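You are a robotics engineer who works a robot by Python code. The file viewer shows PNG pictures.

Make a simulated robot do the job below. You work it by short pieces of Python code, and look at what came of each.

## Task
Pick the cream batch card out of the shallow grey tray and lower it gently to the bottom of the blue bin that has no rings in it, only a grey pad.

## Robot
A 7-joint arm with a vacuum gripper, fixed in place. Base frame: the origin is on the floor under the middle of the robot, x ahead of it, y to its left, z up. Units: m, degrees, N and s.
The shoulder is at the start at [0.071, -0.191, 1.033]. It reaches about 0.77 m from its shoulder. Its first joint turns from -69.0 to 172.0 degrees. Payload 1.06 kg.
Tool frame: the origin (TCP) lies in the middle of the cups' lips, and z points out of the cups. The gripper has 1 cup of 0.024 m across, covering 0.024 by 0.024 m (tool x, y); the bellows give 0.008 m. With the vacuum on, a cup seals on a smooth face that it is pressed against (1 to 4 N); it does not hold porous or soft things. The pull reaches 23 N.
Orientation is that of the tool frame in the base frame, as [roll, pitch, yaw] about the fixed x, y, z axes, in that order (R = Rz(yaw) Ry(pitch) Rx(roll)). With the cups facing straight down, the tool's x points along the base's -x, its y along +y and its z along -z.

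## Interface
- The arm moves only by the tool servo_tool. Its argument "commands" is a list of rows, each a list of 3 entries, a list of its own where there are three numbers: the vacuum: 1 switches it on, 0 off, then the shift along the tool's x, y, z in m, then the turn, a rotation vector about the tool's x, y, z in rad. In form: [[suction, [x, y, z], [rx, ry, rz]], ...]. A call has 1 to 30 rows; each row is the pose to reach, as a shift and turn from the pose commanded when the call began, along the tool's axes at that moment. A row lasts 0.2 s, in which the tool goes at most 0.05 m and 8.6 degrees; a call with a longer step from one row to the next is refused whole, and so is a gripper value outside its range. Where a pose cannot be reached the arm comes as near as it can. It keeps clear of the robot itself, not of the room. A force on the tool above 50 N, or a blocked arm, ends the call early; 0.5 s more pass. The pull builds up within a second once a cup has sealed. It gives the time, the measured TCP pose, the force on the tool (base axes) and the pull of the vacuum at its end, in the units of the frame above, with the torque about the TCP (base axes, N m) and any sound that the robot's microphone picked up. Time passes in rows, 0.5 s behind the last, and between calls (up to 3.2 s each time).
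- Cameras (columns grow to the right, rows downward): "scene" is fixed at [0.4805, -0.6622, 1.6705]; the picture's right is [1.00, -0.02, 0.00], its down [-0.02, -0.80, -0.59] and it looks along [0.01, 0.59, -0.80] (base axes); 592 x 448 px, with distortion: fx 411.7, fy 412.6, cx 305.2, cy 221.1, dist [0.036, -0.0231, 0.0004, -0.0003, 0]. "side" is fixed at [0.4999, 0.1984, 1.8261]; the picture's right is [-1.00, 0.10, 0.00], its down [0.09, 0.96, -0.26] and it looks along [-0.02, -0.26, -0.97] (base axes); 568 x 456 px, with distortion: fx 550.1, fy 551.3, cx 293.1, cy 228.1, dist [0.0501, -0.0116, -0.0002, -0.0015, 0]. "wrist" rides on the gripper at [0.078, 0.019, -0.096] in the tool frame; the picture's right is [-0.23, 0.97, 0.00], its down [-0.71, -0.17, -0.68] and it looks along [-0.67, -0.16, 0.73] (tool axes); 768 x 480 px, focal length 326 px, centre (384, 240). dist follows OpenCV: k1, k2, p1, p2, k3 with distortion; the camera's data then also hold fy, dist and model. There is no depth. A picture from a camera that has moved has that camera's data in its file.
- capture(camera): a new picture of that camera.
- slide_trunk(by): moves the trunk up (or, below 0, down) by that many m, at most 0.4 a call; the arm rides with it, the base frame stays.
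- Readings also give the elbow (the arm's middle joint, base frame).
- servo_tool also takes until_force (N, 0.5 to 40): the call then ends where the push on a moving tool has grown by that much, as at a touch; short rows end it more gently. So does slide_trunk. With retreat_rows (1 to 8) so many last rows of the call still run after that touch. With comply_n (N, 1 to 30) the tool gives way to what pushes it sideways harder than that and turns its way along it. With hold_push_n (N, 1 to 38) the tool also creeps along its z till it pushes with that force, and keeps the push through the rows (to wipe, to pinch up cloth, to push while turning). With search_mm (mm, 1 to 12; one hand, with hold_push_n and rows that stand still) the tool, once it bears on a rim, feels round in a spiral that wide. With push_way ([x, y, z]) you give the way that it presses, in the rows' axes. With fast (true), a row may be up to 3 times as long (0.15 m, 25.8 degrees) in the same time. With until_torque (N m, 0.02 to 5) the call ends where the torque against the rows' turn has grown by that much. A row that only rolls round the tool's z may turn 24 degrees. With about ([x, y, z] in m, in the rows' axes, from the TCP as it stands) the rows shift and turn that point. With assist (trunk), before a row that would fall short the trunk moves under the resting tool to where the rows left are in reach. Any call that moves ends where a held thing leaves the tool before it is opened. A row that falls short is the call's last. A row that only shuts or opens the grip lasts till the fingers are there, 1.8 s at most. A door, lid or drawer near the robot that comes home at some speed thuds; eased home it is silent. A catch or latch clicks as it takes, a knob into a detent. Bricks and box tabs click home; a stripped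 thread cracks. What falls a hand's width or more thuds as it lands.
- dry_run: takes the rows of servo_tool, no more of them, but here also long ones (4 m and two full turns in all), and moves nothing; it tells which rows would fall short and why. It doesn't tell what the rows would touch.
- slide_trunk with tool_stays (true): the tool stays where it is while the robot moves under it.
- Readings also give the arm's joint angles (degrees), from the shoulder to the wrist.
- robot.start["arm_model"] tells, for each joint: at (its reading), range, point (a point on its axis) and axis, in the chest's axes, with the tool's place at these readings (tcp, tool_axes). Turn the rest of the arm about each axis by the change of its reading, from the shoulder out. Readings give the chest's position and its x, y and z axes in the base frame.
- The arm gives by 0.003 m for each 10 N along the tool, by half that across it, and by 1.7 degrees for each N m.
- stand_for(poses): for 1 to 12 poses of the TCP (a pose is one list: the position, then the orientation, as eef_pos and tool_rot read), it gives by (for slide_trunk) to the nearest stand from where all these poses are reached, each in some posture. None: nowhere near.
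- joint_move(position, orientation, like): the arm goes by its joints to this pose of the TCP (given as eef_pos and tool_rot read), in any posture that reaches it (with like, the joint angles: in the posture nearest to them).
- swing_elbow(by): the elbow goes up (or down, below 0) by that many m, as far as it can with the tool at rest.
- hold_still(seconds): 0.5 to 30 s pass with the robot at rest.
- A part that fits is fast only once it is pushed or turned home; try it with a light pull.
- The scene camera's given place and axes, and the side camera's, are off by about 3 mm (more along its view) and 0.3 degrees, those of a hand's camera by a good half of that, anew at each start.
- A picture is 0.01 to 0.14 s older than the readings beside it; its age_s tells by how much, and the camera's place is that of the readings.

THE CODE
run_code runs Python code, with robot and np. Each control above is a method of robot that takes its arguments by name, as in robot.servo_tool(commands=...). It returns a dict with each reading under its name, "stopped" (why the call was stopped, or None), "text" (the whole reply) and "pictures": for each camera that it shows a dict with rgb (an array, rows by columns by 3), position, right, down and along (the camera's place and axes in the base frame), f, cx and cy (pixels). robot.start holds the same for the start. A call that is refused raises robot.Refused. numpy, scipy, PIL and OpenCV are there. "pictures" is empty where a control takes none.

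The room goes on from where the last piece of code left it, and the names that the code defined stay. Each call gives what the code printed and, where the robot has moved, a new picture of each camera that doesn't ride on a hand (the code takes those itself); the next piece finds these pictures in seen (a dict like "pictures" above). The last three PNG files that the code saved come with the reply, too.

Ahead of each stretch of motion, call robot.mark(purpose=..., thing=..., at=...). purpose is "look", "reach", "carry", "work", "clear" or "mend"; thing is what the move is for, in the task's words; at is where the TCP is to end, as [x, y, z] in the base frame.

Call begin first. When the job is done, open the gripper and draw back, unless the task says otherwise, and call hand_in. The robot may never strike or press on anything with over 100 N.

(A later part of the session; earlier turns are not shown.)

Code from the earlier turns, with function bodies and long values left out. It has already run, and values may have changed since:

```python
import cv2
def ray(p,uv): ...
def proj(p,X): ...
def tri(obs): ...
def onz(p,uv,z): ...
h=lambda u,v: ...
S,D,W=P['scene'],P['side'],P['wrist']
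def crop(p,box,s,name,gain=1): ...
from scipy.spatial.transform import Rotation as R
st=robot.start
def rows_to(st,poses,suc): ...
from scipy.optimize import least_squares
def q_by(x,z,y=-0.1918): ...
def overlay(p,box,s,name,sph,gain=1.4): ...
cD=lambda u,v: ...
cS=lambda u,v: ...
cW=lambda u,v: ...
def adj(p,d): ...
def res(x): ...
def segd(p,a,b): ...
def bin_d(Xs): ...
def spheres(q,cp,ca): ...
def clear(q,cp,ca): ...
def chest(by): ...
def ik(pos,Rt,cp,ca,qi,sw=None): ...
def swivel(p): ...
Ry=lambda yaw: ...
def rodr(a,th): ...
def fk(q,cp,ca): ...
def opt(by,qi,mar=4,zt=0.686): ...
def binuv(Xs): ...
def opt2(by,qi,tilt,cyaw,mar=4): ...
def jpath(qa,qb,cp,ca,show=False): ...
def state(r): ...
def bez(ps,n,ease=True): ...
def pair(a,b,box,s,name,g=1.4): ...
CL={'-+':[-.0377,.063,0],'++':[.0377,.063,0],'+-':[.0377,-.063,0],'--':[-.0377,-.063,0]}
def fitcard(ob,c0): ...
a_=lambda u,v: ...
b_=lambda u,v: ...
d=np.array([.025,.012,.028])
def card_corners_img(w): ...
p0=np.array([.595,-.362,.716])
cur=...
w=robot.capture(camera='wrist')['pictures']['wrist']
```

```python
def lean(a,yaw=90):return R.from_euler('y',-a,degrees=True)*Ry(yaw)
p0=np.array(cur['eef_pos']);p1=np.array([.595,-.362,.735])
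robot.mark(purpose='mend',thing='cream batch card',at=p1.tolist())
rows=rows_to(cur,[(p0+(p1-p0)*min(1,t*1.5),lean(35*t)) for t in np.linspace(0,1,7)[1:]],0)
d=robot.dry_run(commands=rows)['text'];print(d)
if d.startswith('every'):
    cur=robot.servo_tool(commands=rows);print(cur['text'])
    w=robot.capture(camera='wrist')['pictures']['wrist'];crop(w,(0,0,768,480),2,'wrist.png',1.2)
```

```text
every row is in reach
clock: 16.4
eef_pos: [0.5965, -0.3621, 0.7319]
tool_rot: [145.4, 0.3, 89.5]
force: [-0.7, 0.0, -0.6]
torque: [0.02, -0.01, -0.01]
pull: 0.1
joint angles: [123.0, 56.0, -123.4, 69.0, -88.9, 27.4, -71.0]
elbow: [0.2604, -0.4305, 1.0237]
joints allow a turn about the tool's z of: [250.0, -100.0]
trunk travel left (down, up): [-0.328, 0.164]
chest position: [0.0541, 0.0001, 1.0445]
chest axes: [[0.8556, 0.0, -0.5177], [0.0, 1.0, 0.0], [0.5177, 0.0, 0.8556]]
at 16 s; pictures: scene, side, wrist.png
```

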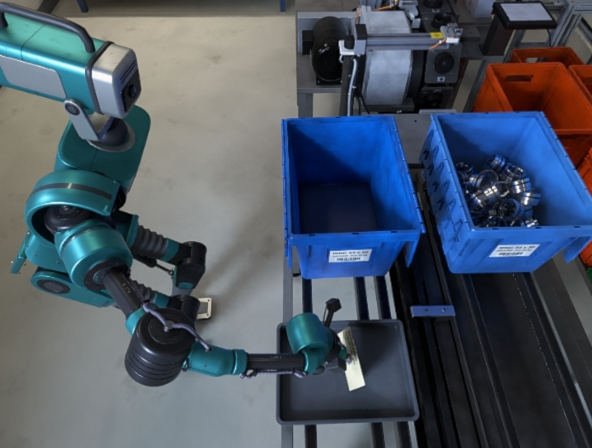

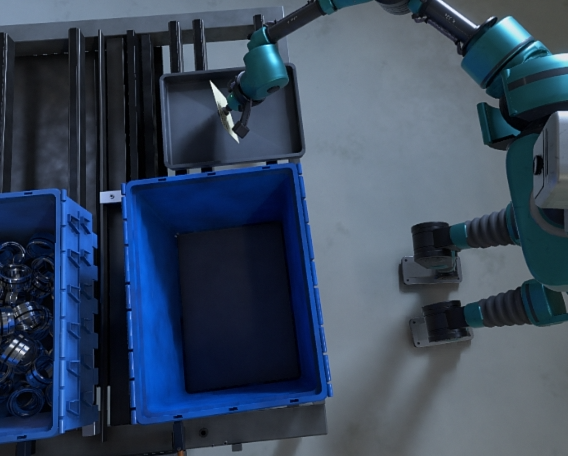

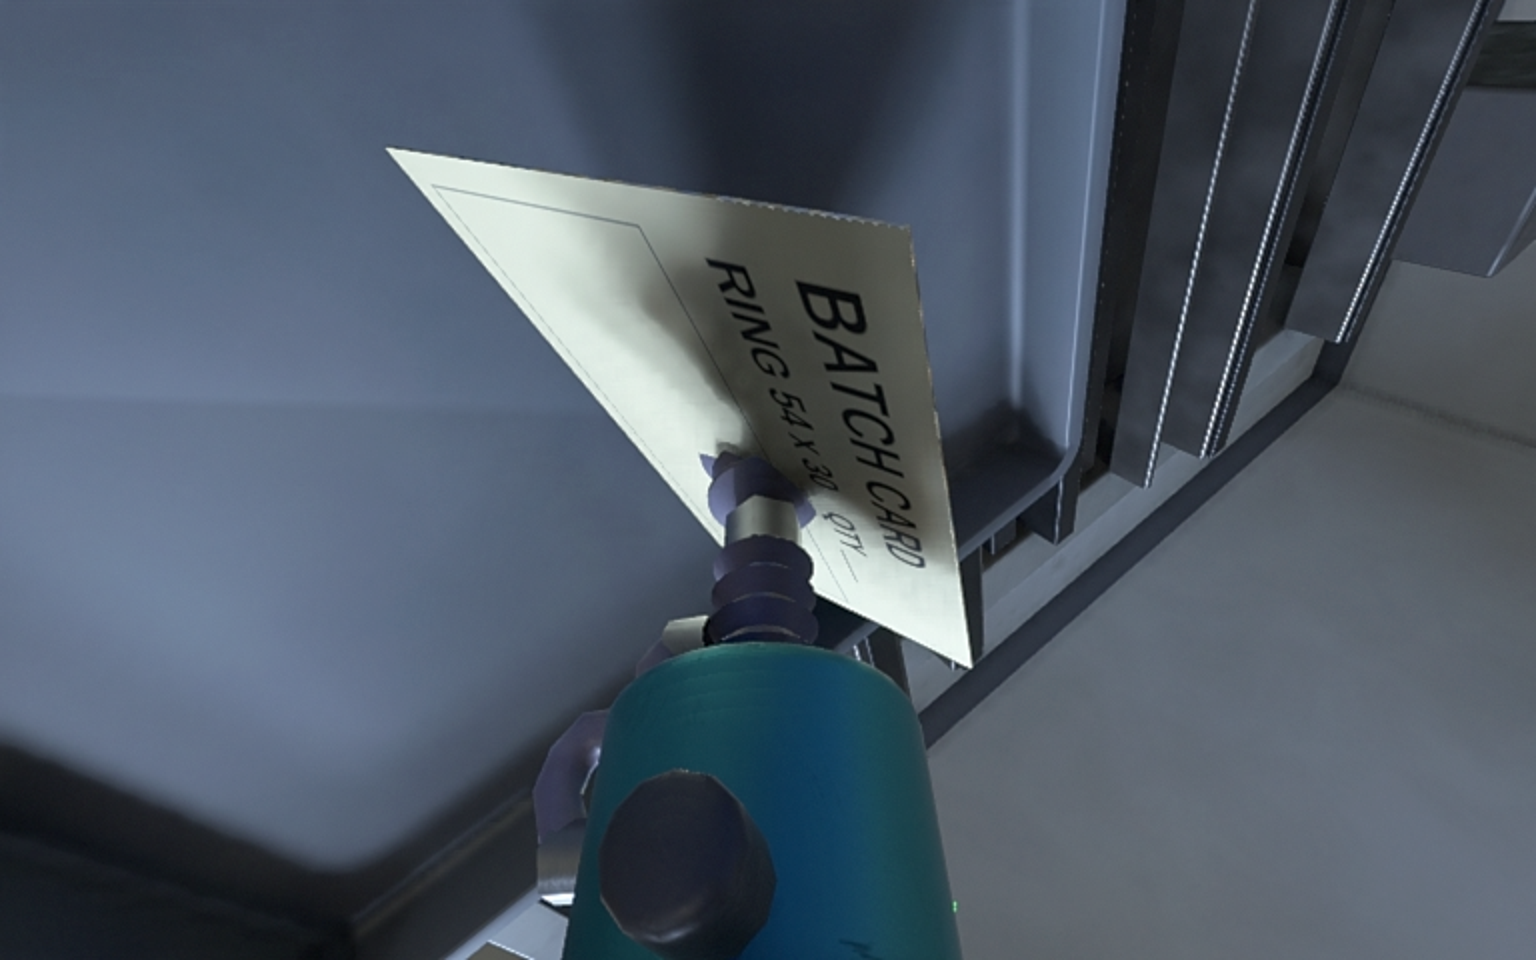

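```python
def fitw(w,uvs,init=None):
    Rt=R.from_euler('xyz',cur['tool_rot'],degrees=True);tc=np.array(cur['eef_pos'])
    def f(x):
        Rr=R.from_rotvec(x[3:]);return np.concatenate([proj(p,x[:3]+Rr.apply(CL[k]))[0]-uv for p,k,uv in uvs])
    s=least_squares(f,np.r_[tc+[0,0,.01],np.radians(init)]);Rr=R.from_rotvec(s.x[3:]);n=Rr.apply([0,0,1]);z=Rt.apply([0,0,1])
    t=((s.x[:3]-tc)@n)/(z@n);piv=tc+t*z
    print('centre',np.round(s.x[:3],4),'rv',np.round(np.degrees(s.x[3:]),1),'n',np.round(n,3),'rel tilt',round(np.degrees(np.arccos(-n@z)),1),'axis h',round(-t,4),'pivot in card',np.round(Rr.inv().apply(piv-s.x[:3]),4),'res',np.round(np.abs(s.fun).max(),1))
    print('n in tool',np.round(Rt.inv().apply(n),3),'long axis in tool',np.round(Rt.inv().apply(Rr.apply([0,1,0])),3))
    for k in CL:print(k,np.round(s.x[:3]+Rr.apply(CL[k]),4))
    return s.x[:3],Rr
c_,Rc=fitw(w,[(w,'-+',h(386,148)),(w,'++',h(908,227)),(w,'+-',h(973,667))],[15,-70,5])
n=Rc.apply([0,0,1]);dn=np.array([0,0,-1.])+n*n[2];dn/=np.linalg.norm(dn);print(dn)
p0=np.array(cur['eef_pos'])
robot.mark(purpose='mend',thing='cream batch card',at=(p0+dn*.036).tolist())
cur=robot.servo_tool(commands=rows_to(cur,[(p0+dn*s_,lean(35)) for s_ in np.arange(.003,.0361,.003)],0),until_force=10);print(cur['text'])
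w=robot.capture(camera='wrist')['pictures']['wrist'];crop(w,(0,0,768,480),2,'wrist.png',1.2)
```

```text
centre [ 0.5895 -0.362   0.7398] rv [ 15.3 -70.6   3.7] n [-0.923 -0.236  0.305] rel tilt 39.4 axis h 0.0115 pivot in card [ 0.0016  0.0002 -0.    ] res 0.0
n in tool [-0.245 -0.585 -0.773] long axis in tool [ 0.965 -0.068 -0.255]
-+ [ 0.5648 -0.2975  0.7149]
++ [ 0.5899 -0.3046  0.7856]
+- [ 0.6142 -0.4265  0.7647]
-- [ 0.589  -0.4194  0.694 ]
[-0.29533769 -0.07548452 -0.95240629]
clock: 19.5
eef_pos: [0.5882, -0.3641, 0.7074]
tool_rot: [144.8, -0.1, 90.0]
force: [-0.4, 0.4, 4.2]
torque: [-0.08, 0.06, 0.02]
pull: 0.2
joint angles: [118.9, 56.1, -122.7, 68.0, -89.1, 23.3, -71.8]
elbow: [0.2606, -0.4292, 1.0089]
joints allow a turn about the tool's z of: [250.0, -100.0]
trunk travel left (down, up): [-0.329, 0.164]
chest position: [0.0537, 0.0003, 1.0445]
chest axes: [[0.8558, -0.0001, -0.5174], [0.0, 1.0, -0.0002], [0.5174, 0.0002, 0.8558]]
stopped in row 12: the force on the tool changed by as much as was asked; the commanded pose now lies on the row's line, as far along as the tool got
at 20 s; pictures: scene, side, wrist.png
```

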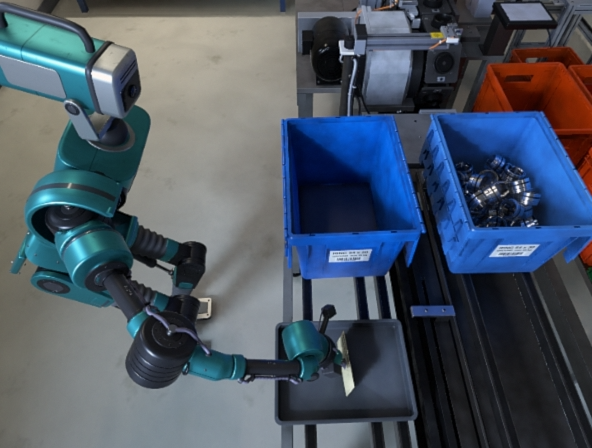

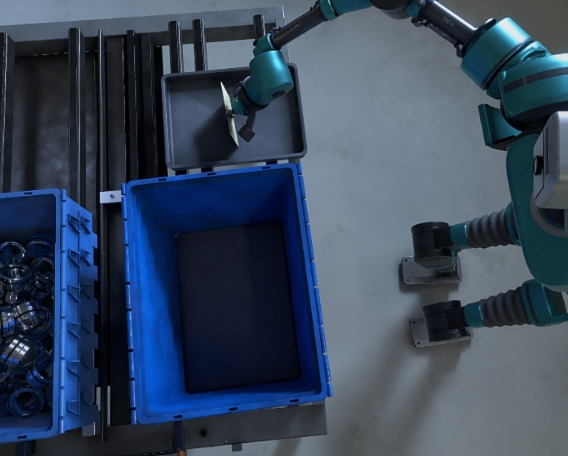

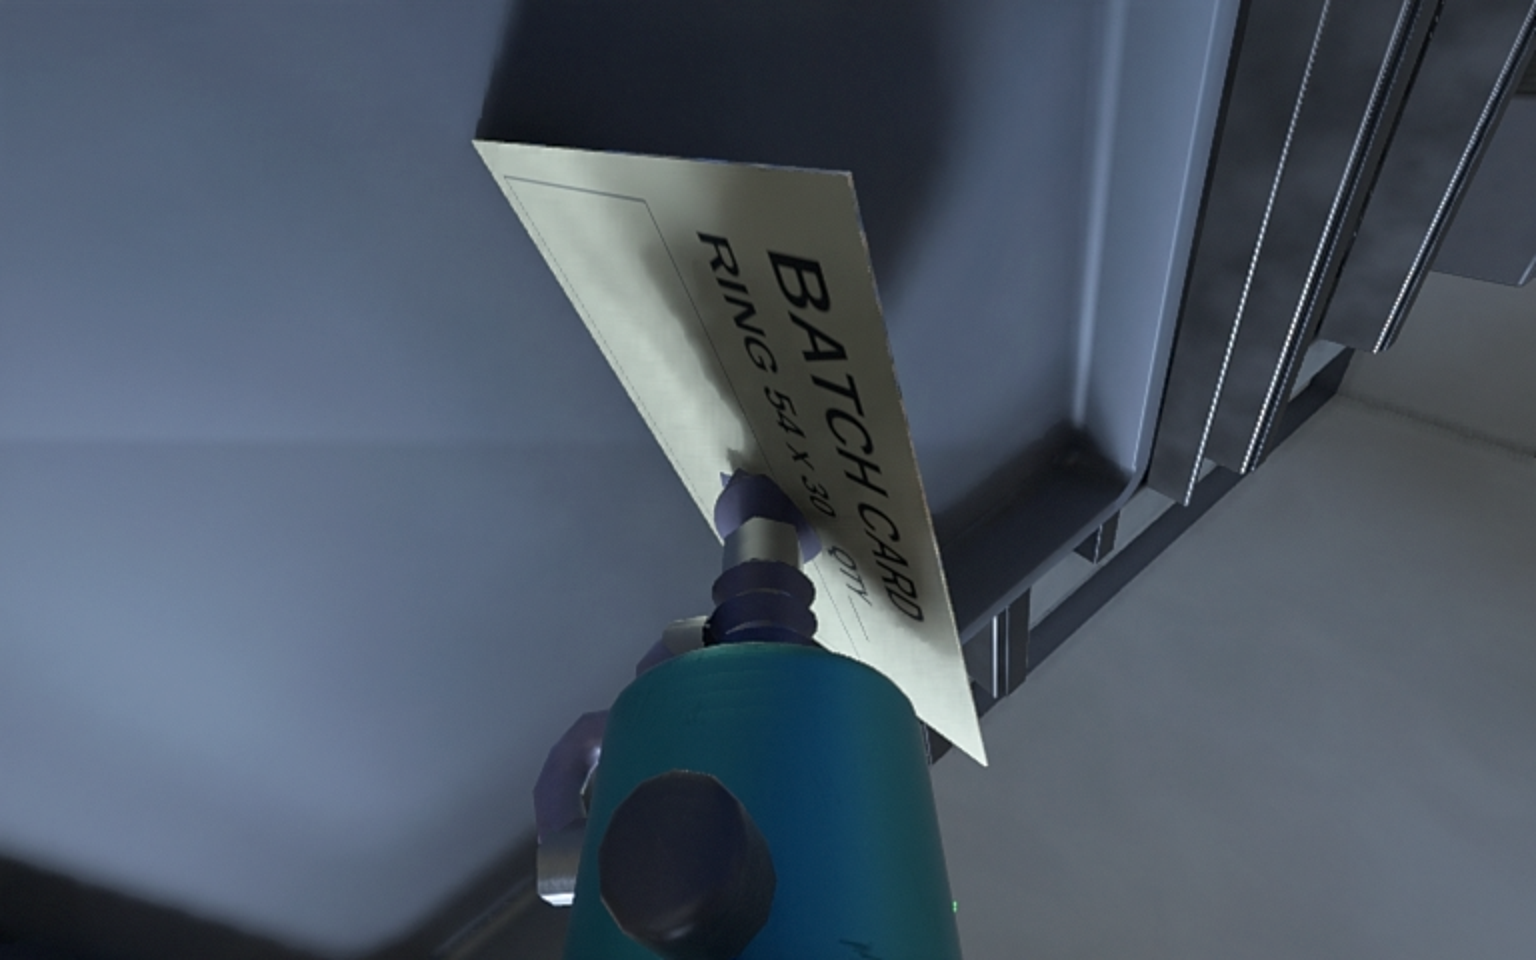

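```python
N={c:robot.capture(camera=c)['pictures'][c] for c in ['scene','side']}
crop(N['scene'],(290,310,390,410),10,'a.png',1.4);crop(N['side'],(190,60,290,160),10,'b.png',1.6)
crop(w,(300,180,460,340),7,'wrist.png',1.8)
c_,Rc=fitw(w,[(w,'-+',h(472,140)),(w,'++',h(848,176)),(w,'+-',h(986,766))],[0,-75,5])
```

```text
centre [ 0.5808 -0.3664  0.7197] rv [  4.3 -81.9   4.6] n [-0.985 -0.101  0.14 ] rel tilt 47.0 axis h 0.0136 pivot in card [-0.0012  0.0023 -0.    ] res 0.0
n in tool [-0.101 -0.724 -0.682] long axis in tool [ 0.995 -0.082 -0.06 ]
-+ [ 0.5691 -0.3041  0.6826]
++ [ 0.5796 -0.3033  0.7573]
+- [ 0.5924 -0.4286  0.7568]
-- [ 0.5819 -0.4294  0.6822]
at 20 s; pictures: a.png, b.png, wrist.png
```

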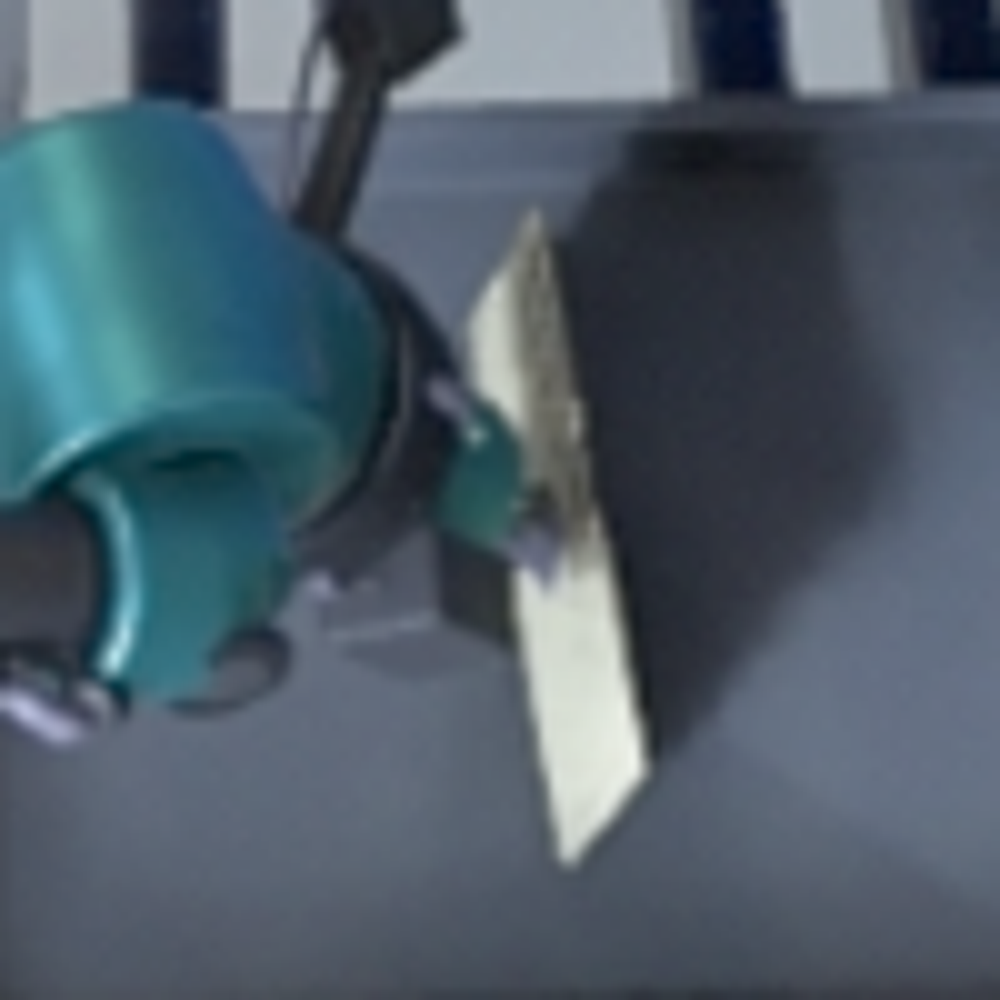

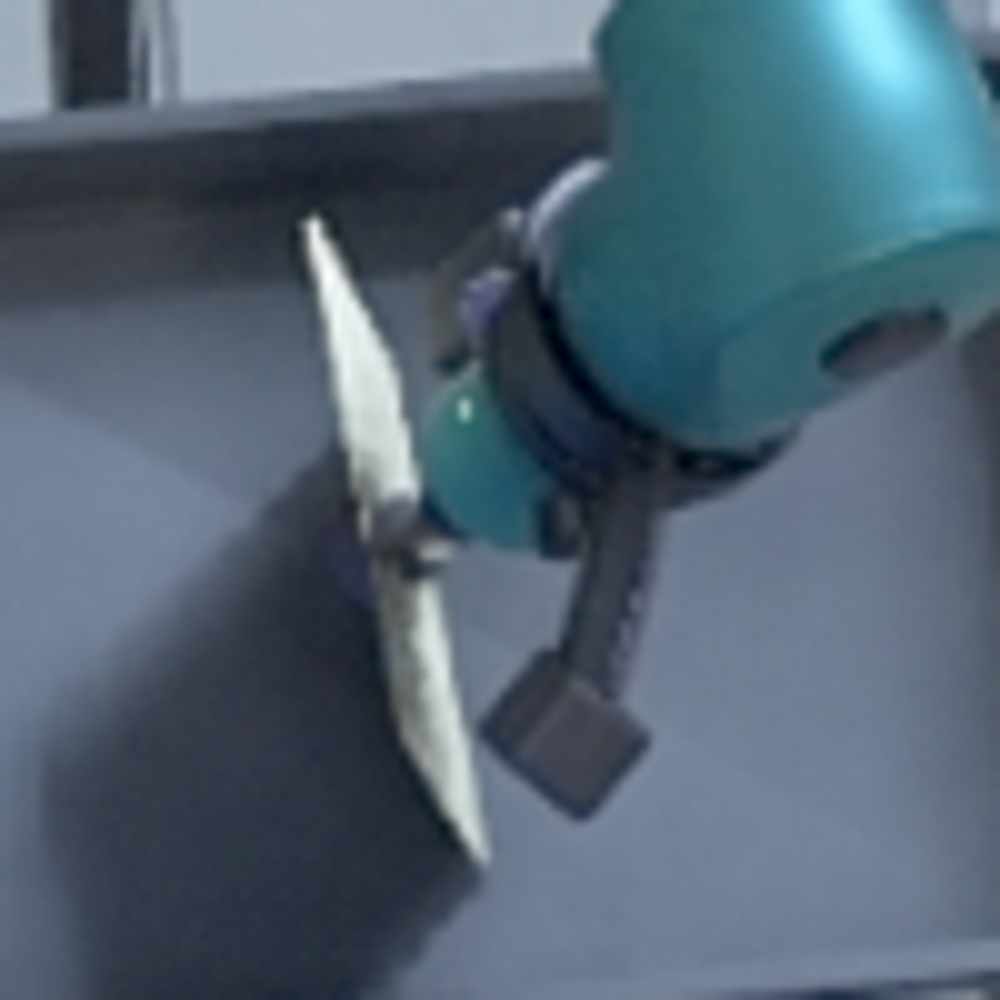

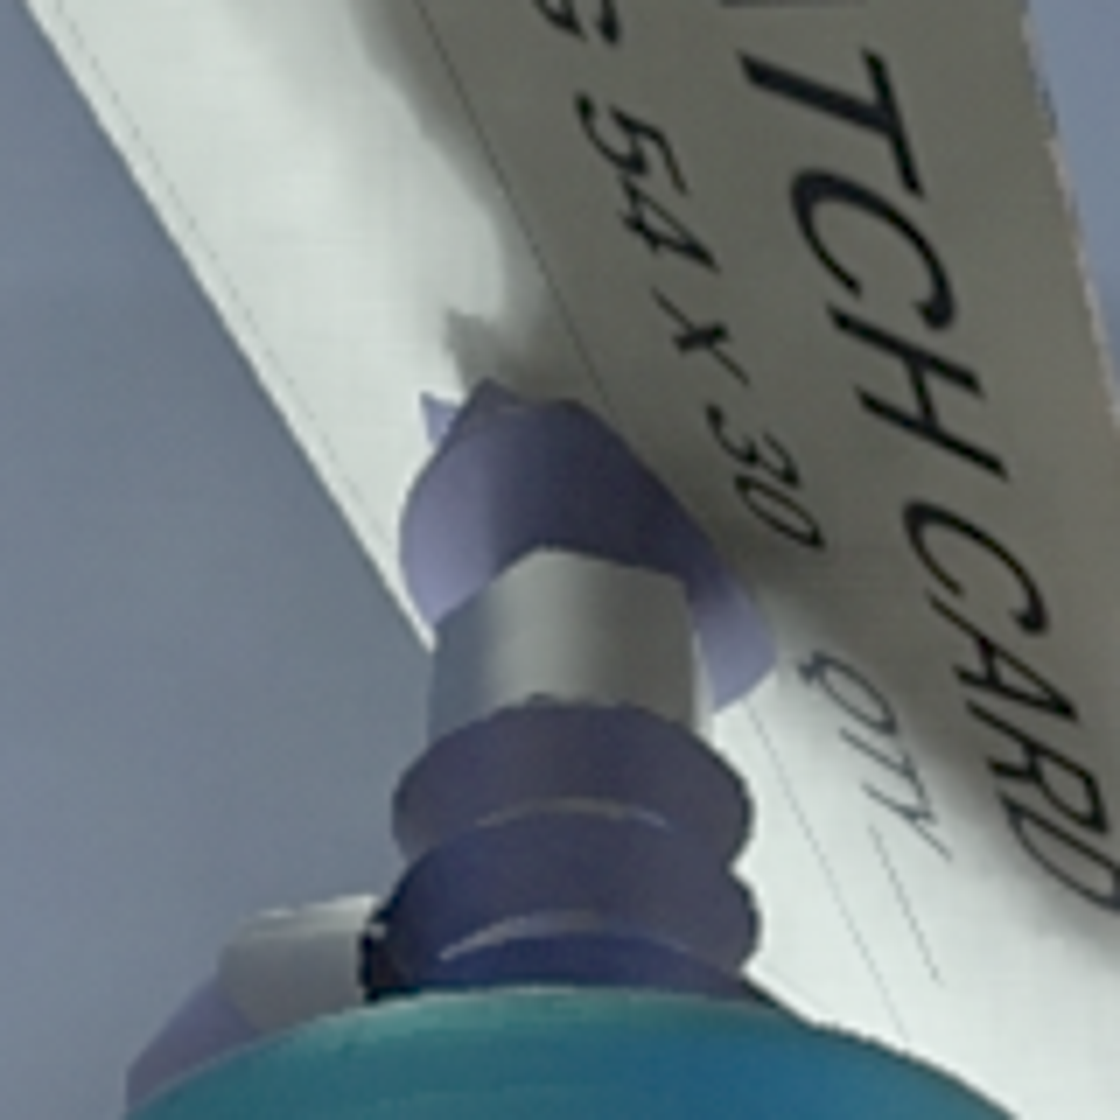

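```python
p0=np.array(cur['eef_pos'])
robot.mark(purpose='mend',thing='cream batch card',at=(p0+[0,0,-.012]).tolist())
cur=robot.servo_tool(commands=rows_to(cur,[(p0+np.array([0,0,-s_]),lean(35)) for s_ in np.arange(.0015,.0121,.0015)],0),until_force=18);print(cur['text'])
w=robot.capture(camera='wrist')['pictures']['wrist'];crop(w,(0,0,768,480),2,'wrist.png',1.4)
```

```text
clock: 21.3
eef_pos: [0.5882, -0.3641, 0.7042]
tool_rot: [144.5, -0.1, 89.9]
force: [1.1, -1.5, 21.0]
torque: [-0.04, 0.26, 0.03]
pull: 0.0
joint angles: [117.8, 55.9, -122.2, 67.3, -88.6, 22.6, -72.3]
elbow: [0.2611, -0.4285, 1.0063]
joints allow a turn about the tool's z of: [250.0, -100.0]
trunk travel left (down, up): [-0.329, 0.164]
chest position: [0.0521, 0.0016, 1.0453]
chest axes: [[0.8564, -0.0004, -0.5164], [0.0, 1.0, -0.0007], [0.5164, 0.0006, 0.8564]]
at 21 s; pictures: scene, side, wrist.png
```

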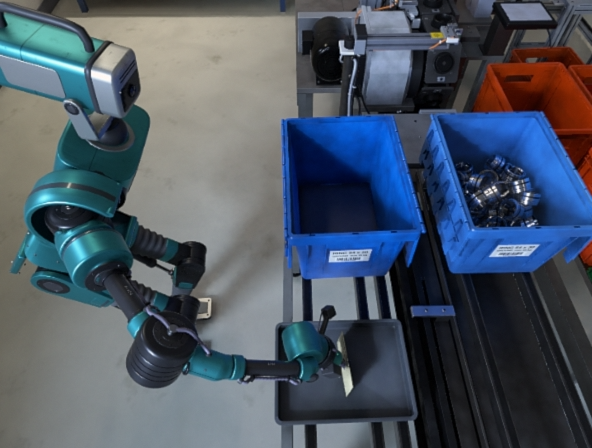

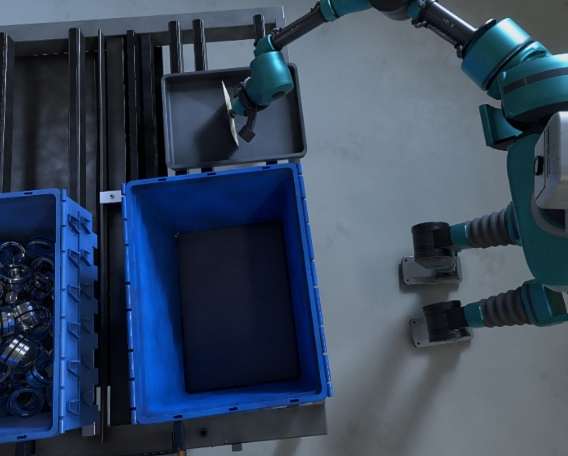

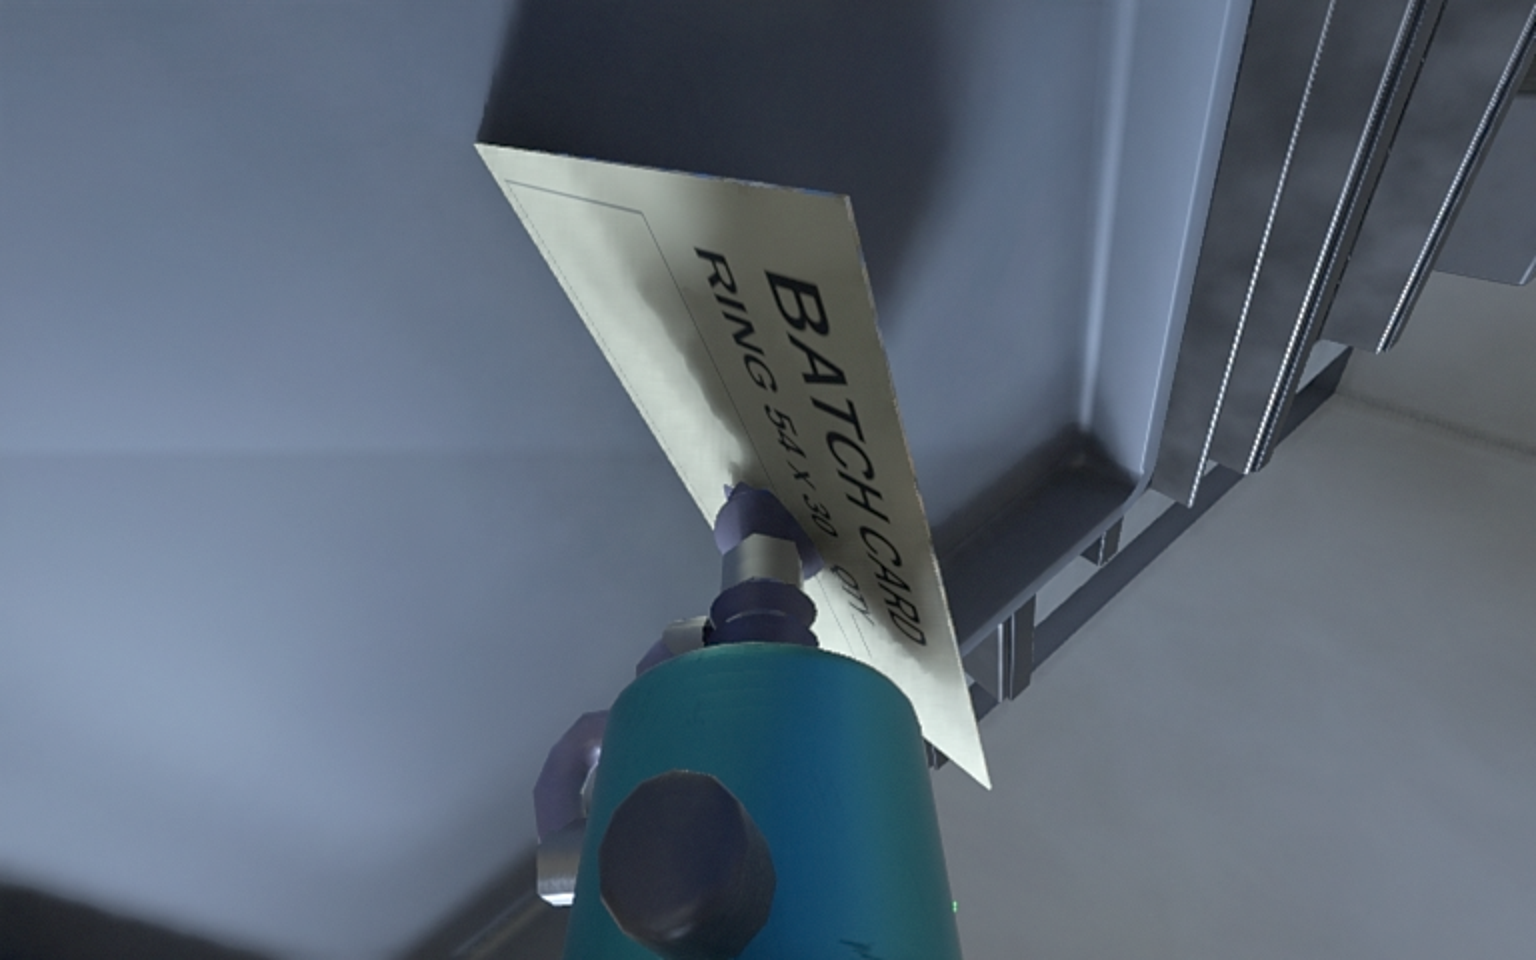

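```python
c_,Rc=fitw(w,[(w,'-+',h(475,143)),(w,'++',h(845,197)),(w,'+-',h(990,790))],[0,-75,5])
w21=w
crop(w,(380,70,460,150),12,'a.png',1.8);crop(w,(215,45,295,125),12,'b.png',1.8)
crop(W,(330,185,440,345),7,'c.png',1.8)
for z in np.arange(0,.05,.004):
    print(round(z,3),np.round((proj(W,np.array(st['eef_pos'])+[0,0,z])[0]+.5-[330,185])*7), 'px/mm',round(7*326.3/1000/((np.array(st['eef_pos'])+[0,0,z]-W['position'])@W['along']),2))
```

```text
centre [ 0.5789 -0.366   0.7174] rv [  4.2 -84.    4.6] n [-0.99  -0.098  0.103] rel tilt 48.8 axis h 0.0163 pivot in card [ 0.0001  0.0019 -0.    ] res 0.0
n in tool [-0.099 -0.746 -0.658] long axis in tool [ 0.995 -0.082 -0.057]
-+ [ 0.5688 -0.3036  0.6799]
++ [ 0.5765 -0.3029  0.7549]
+- [ 0.5889 -0.4283  0.7548]
-- [ 0.5812 -0.429   0.6798]
0.0 [379. 279.] px/mm 18.43
0.004 [379. 328.] px/mm 18.88
0.008 [379. 380.] px/mm 19.34
0.012 [379. 434.] px/mm 19.83
0.016 [379. 491.] px/mm 20.35
0.02 [379. 551.] px/mm 20.89
0.024 [379. 614.] px/mm 21.46
0.028 [379. 681.] px/mm 22.06
0.032 [379. 751.] px/mm 22.7
0.036 [379. 826.] px/mm 23.38
0.04 [379. 906.] px/mm 24.1
0.044 [379. 991.] px/mm 24.86
0.048 [ 379. 1081.] px/mm 25.68
at 21 s; pictures: a.png, b.png, c.png
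```

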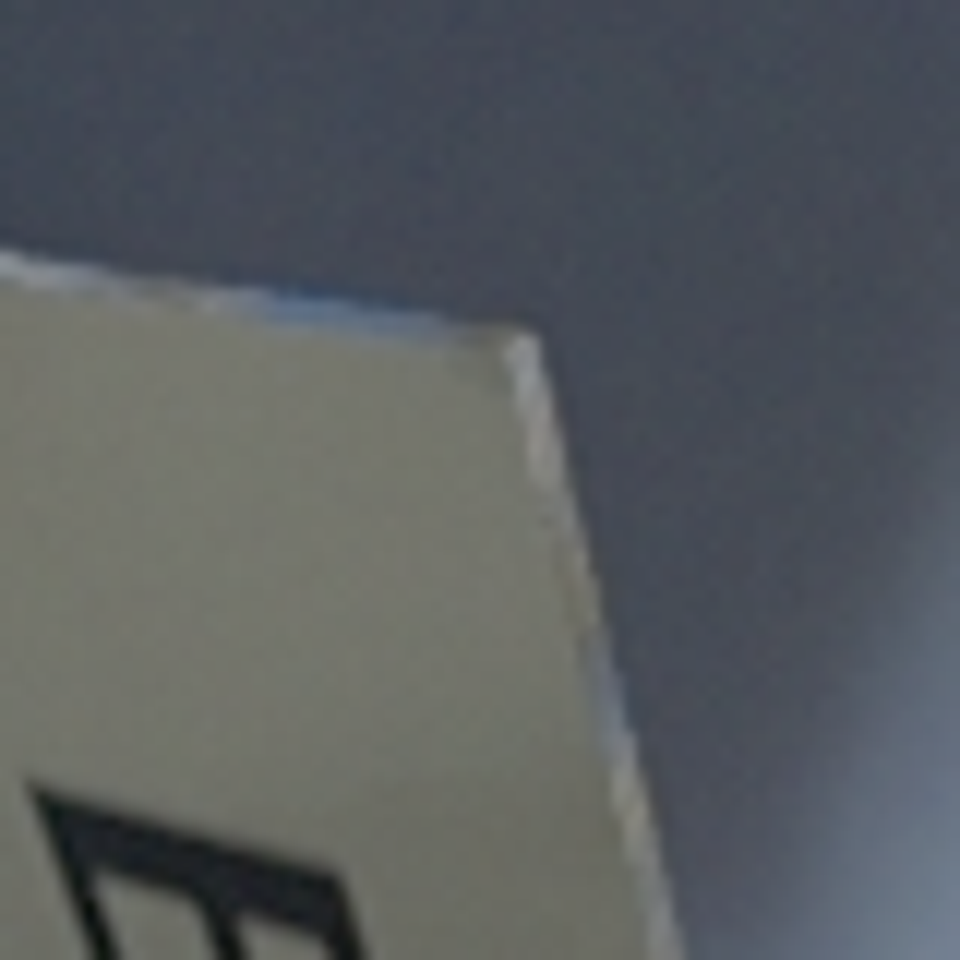

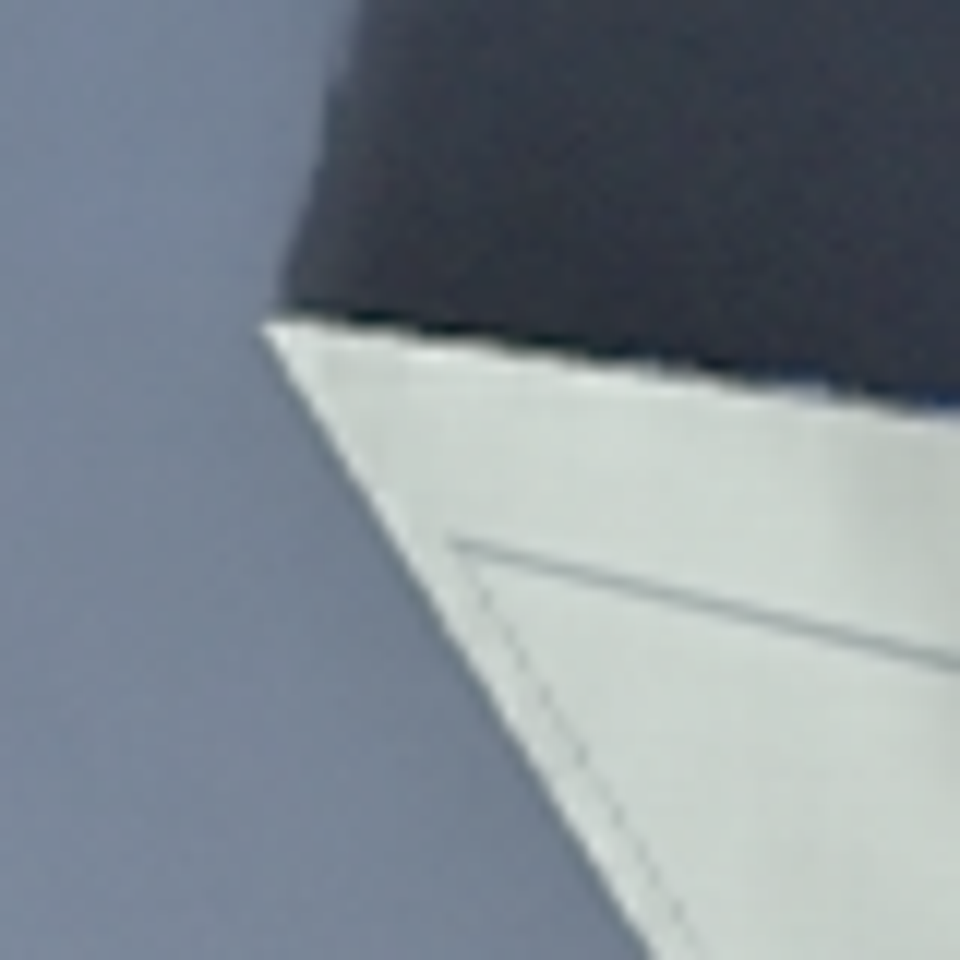

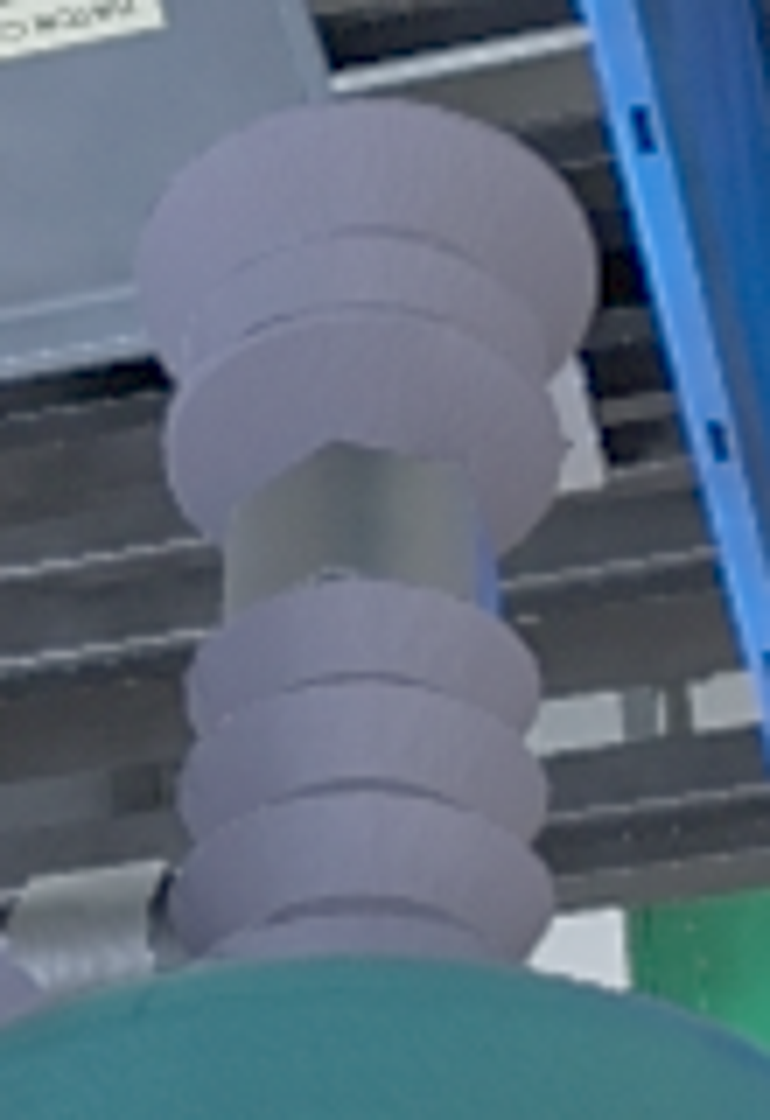

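```python
def drows(cur,ds,suc=0,rots=None):
    R0=R.from_euler('xyz',cur['tool_rot'],degrees=True)
    return [[suc,R0.inv().apply(d).tolist(),[0,0,0] if rots is None else R0.inv().apply(rots[i]).tolist()] for i,d in enumerate(ds)]
robot.mark(purpose='mend',thing='cream batch card',at=(np.array(cur['eef_pos'])+[-.016,0,0]).tolist())
cur=robot.servo_tool(commands=drows(cur,[[-s_,0,0] for s_ in np.arange(.002,.0161,.002)]),until_force=15);print(cur['text'])
w=robot.capture(camera='wrist')['pictures']['wrist'];crop(w,(0,0,768,480),2,'wrist.png',1.4)
```

```text
clock: 23.2
eef_pos: [0.5754, -0.3627, 0.7056]
tool_rot: [143.9, -0.3, 89.9]
force: [8.1, -0.4, 21.3]
torque: [-0.01, 0.03, -0.03]
pull: 0.0
joint angles: [119.6, 57.9, -123.6, 71.5, -94.1, 22.0, -66.7]
elbow: [0.2498, -0.4355, 1.0134]
joints allow a turn about the tool's z of: [240.0, -100.0]
trunk travel left (down, up): [-0.329, 0.164]
chest position: [0.0525, 0.0017, 1.0452]
chest axes: [[0.8561, -0.0004, -0.5168], [0.0, 1.0, -0.0008], [0.5168, 0.0007, 0.8561]]
at 23 s; pictures: scene, side, wrist.png
```

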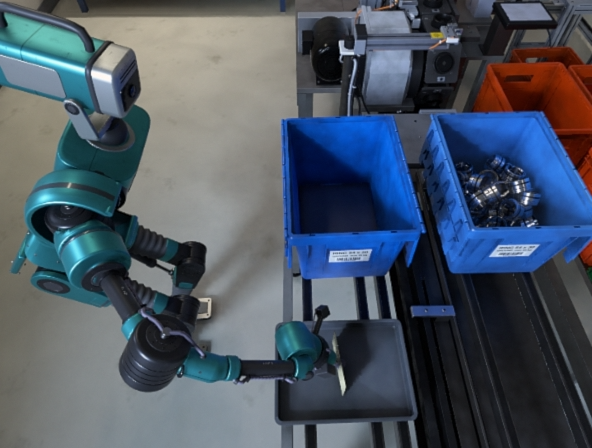

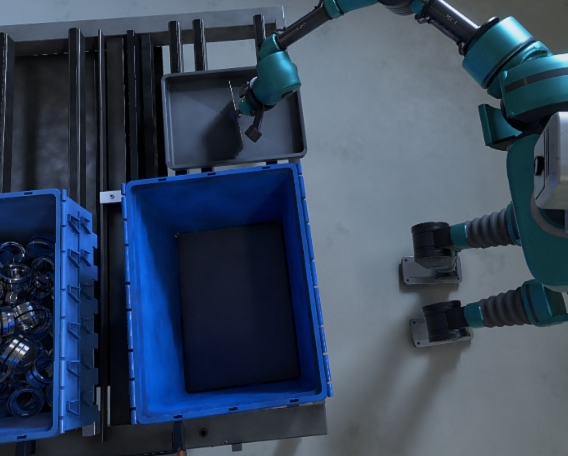

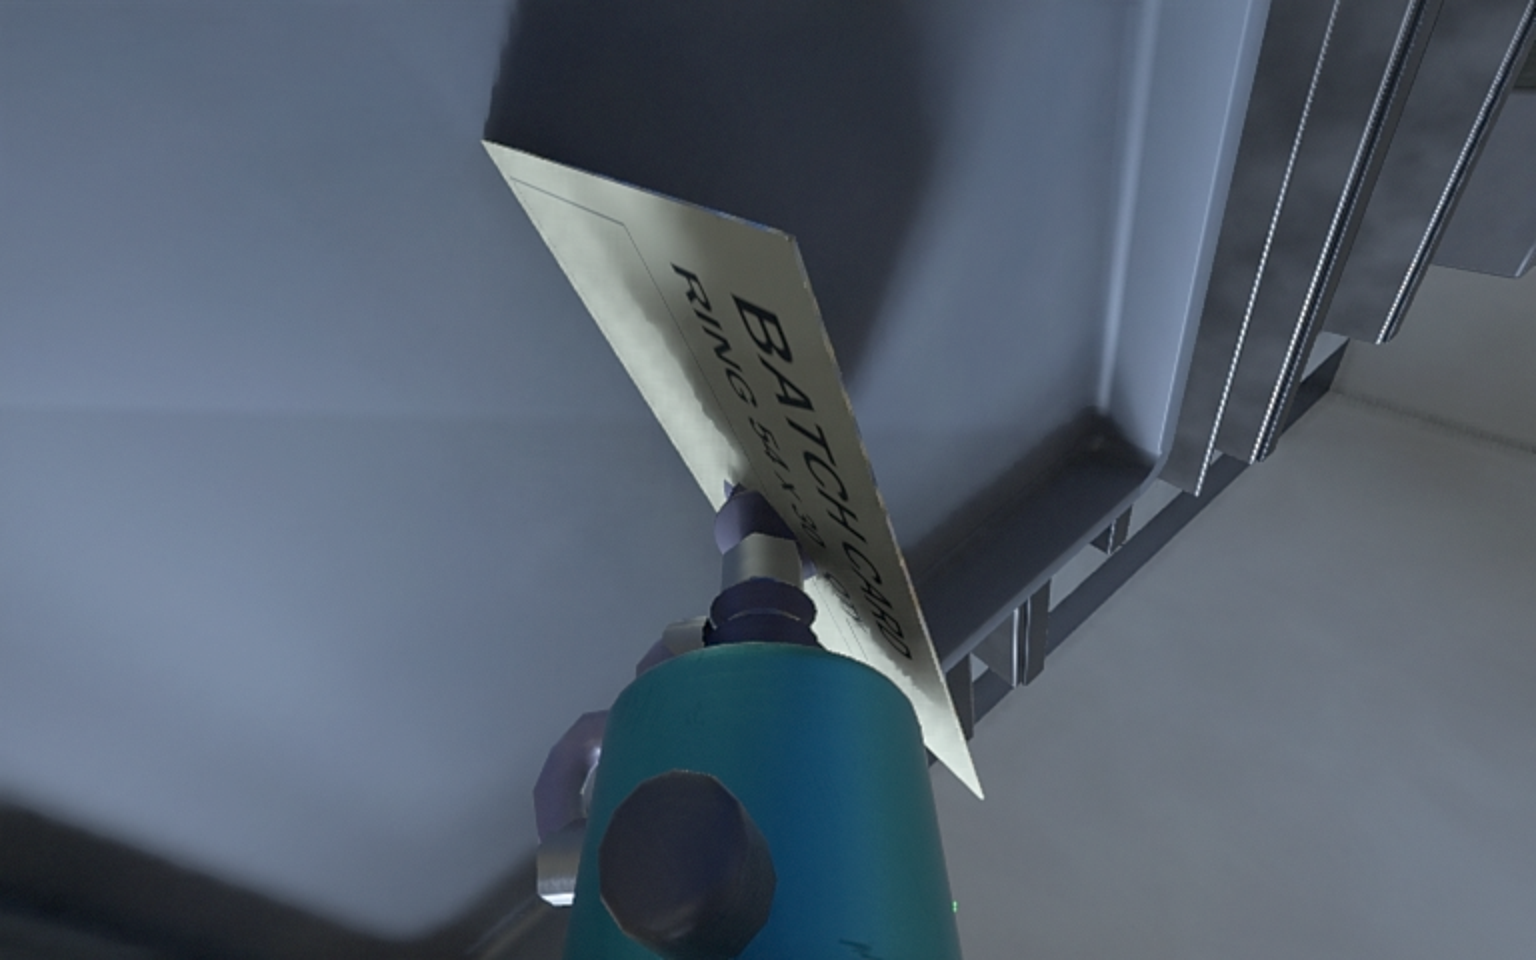

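```python
c_,Rc=fitw(w,[(w,'-+',h(481,140)),(w,'++',h(790,239)),(w,'+-',h(983,800))],[0,-90,5])
N={c:robot.capture(camera=c)['pictures'][c] for c in ['scene','side']}
pair(D,N['side'],(150,50,320,180),5,'b.png',1.6);pair(w21,w,(330,215,450,325),6,'a.png',2.0)
```

```text
centre [ 0.5662 -0.3651  0.7187] rv [  5.6 -89.4   5.4] n [-0.993 -0.121  0.008] rel tilt 53.7 axis h 0.0161 pivot in card [-0.0001  0.0024 -0.    ] res 0.0
n in tool [-0.123 -0.797 -0.591] long axis in tool [ 0.992 -0.101 -0.071]
-+ [ 0.5583 -0.3025  0.6812]
++ [ 0.5589 -0.3027  0.7566]
+- [ 0.5742 -0.4277  0.7562]
-- [ 0.5736 -0.4276  0.6808]
at 23 s; pictures: b.png, a.png
```

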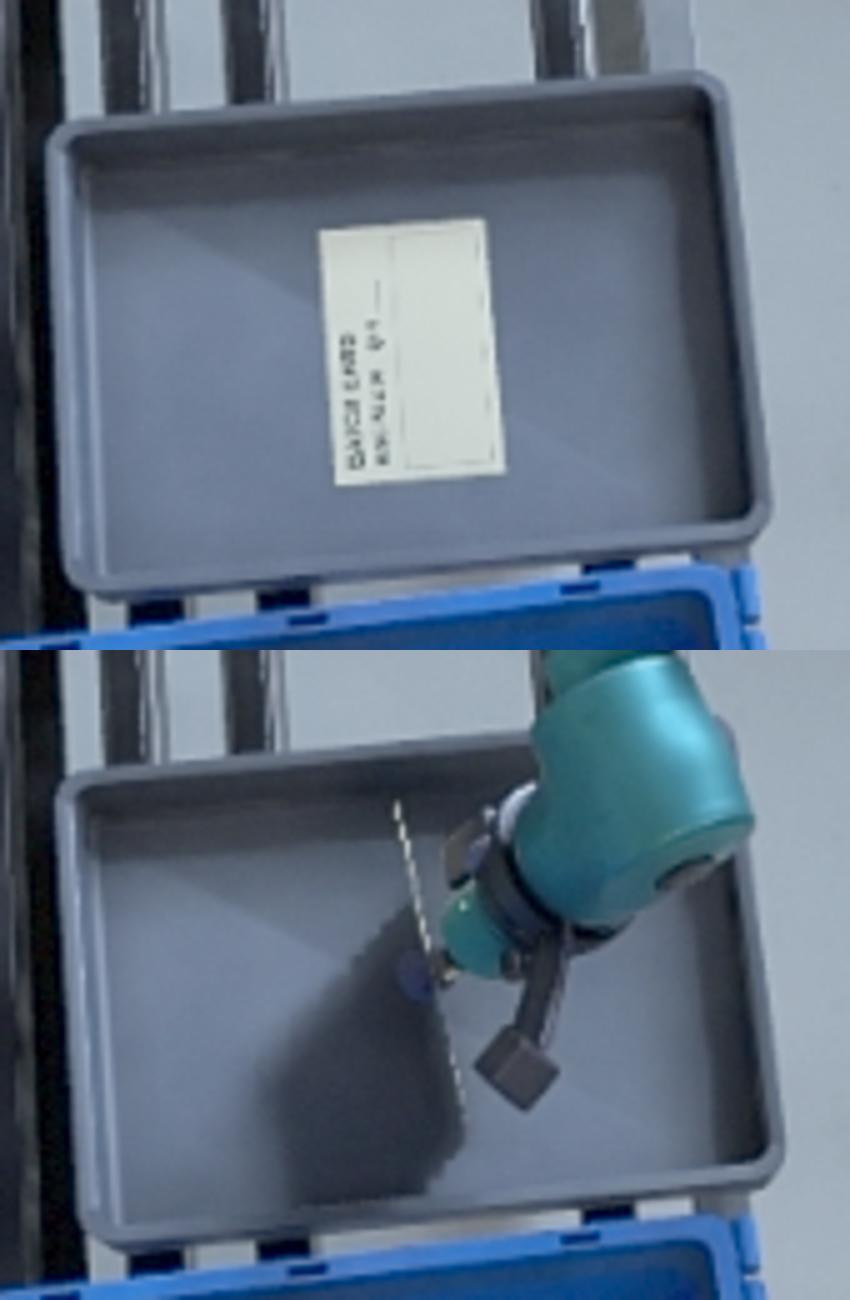

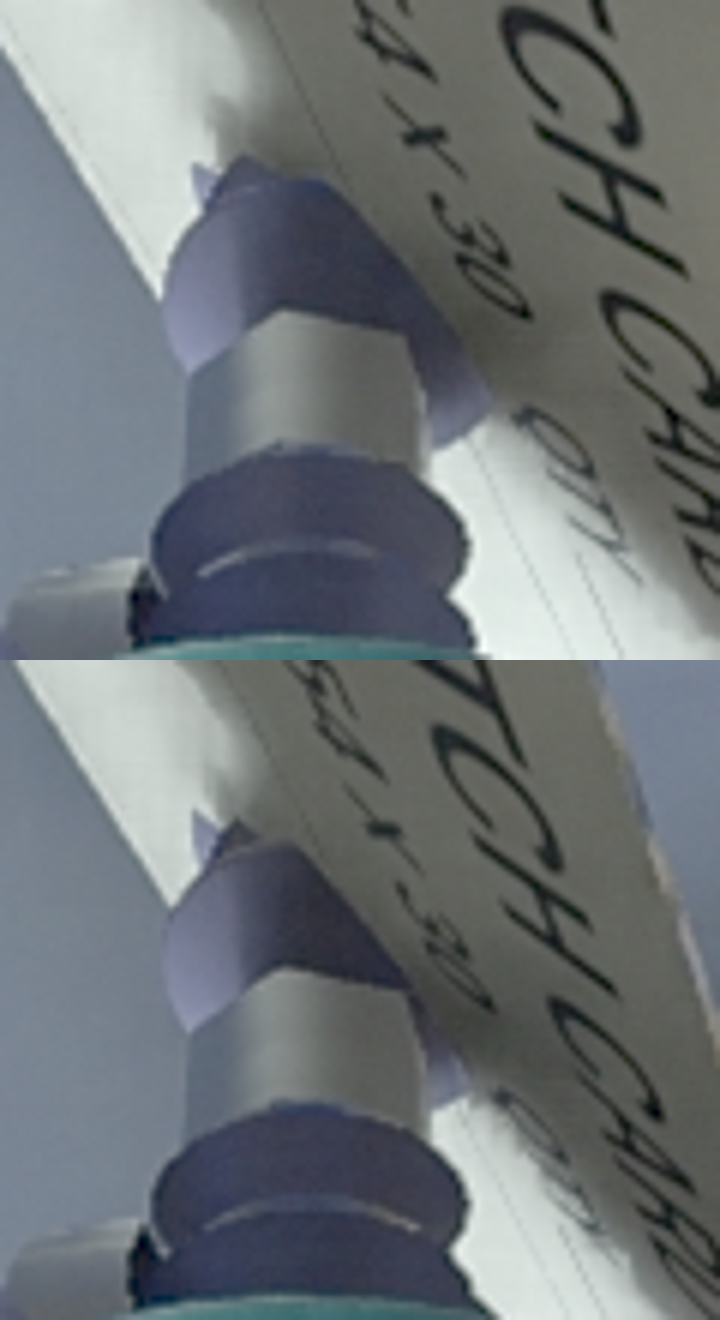

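```python
E=np.array([.566,-.365,.682]);p0=np.array(cur['eef_pos'])
angs=np.arange(2.5,20.1,2.5)
rots=[np.array([0,-np.radians(a),0]) for a in angs]
ds=[E+R.from_rotvec(rv).apply(p0-E)-p0+np.array([-.004,0,-.002])*a/20 for rv,a in zip(rots,angs)]
rows=drows(cur,ds,0,rots);d=robot.dry_run(commands=rows)['text'];print(d,ds[-1])
if d.startswith('every'):
    robot.mark(purpose='mend',thing='cream batch card',at=(p0+ds[-1]).tolist())
    cur=robot.servo_tool(commands=rows,until_force=15);print(cur['text'])
    w=robot.capture(camera='wrist')['pictures']['wrist'];crop(w,(0,0,768,480),2,'wrist.png',1.4)
```

```text
every row is in reach [-0.01263856  0.         -0.00020826]
clock: 25.3
eef_pos: [0.5615, -0.3632, 0.7047]
tool_rot: [124.2, -0.9, 90.0]
force: [2.7, 0.8, 23.0]
torque: [0.27, -0.04, -0.12]
pull: 0.0
joint angles: [99.6, 67.0, -95.6, 88.5, -159.5, 21.9, -16.2]
elbow: [0.2045, -0.4567, 0.978]
joints allow a turn about the tool's z of: [340.0, -160.0]
trunk travel left (down, up): [-0.329, 0.164]
chest position: [0.0522, 0.0018, 1.0452]
chest axes: [[0.8562, -0.0005, -0.5166], [0.0, 1.0, -0.0009], [0.5166, 0.0008, 0.8562]]
at 25 s; pictures: scene, side, wrist.png
```

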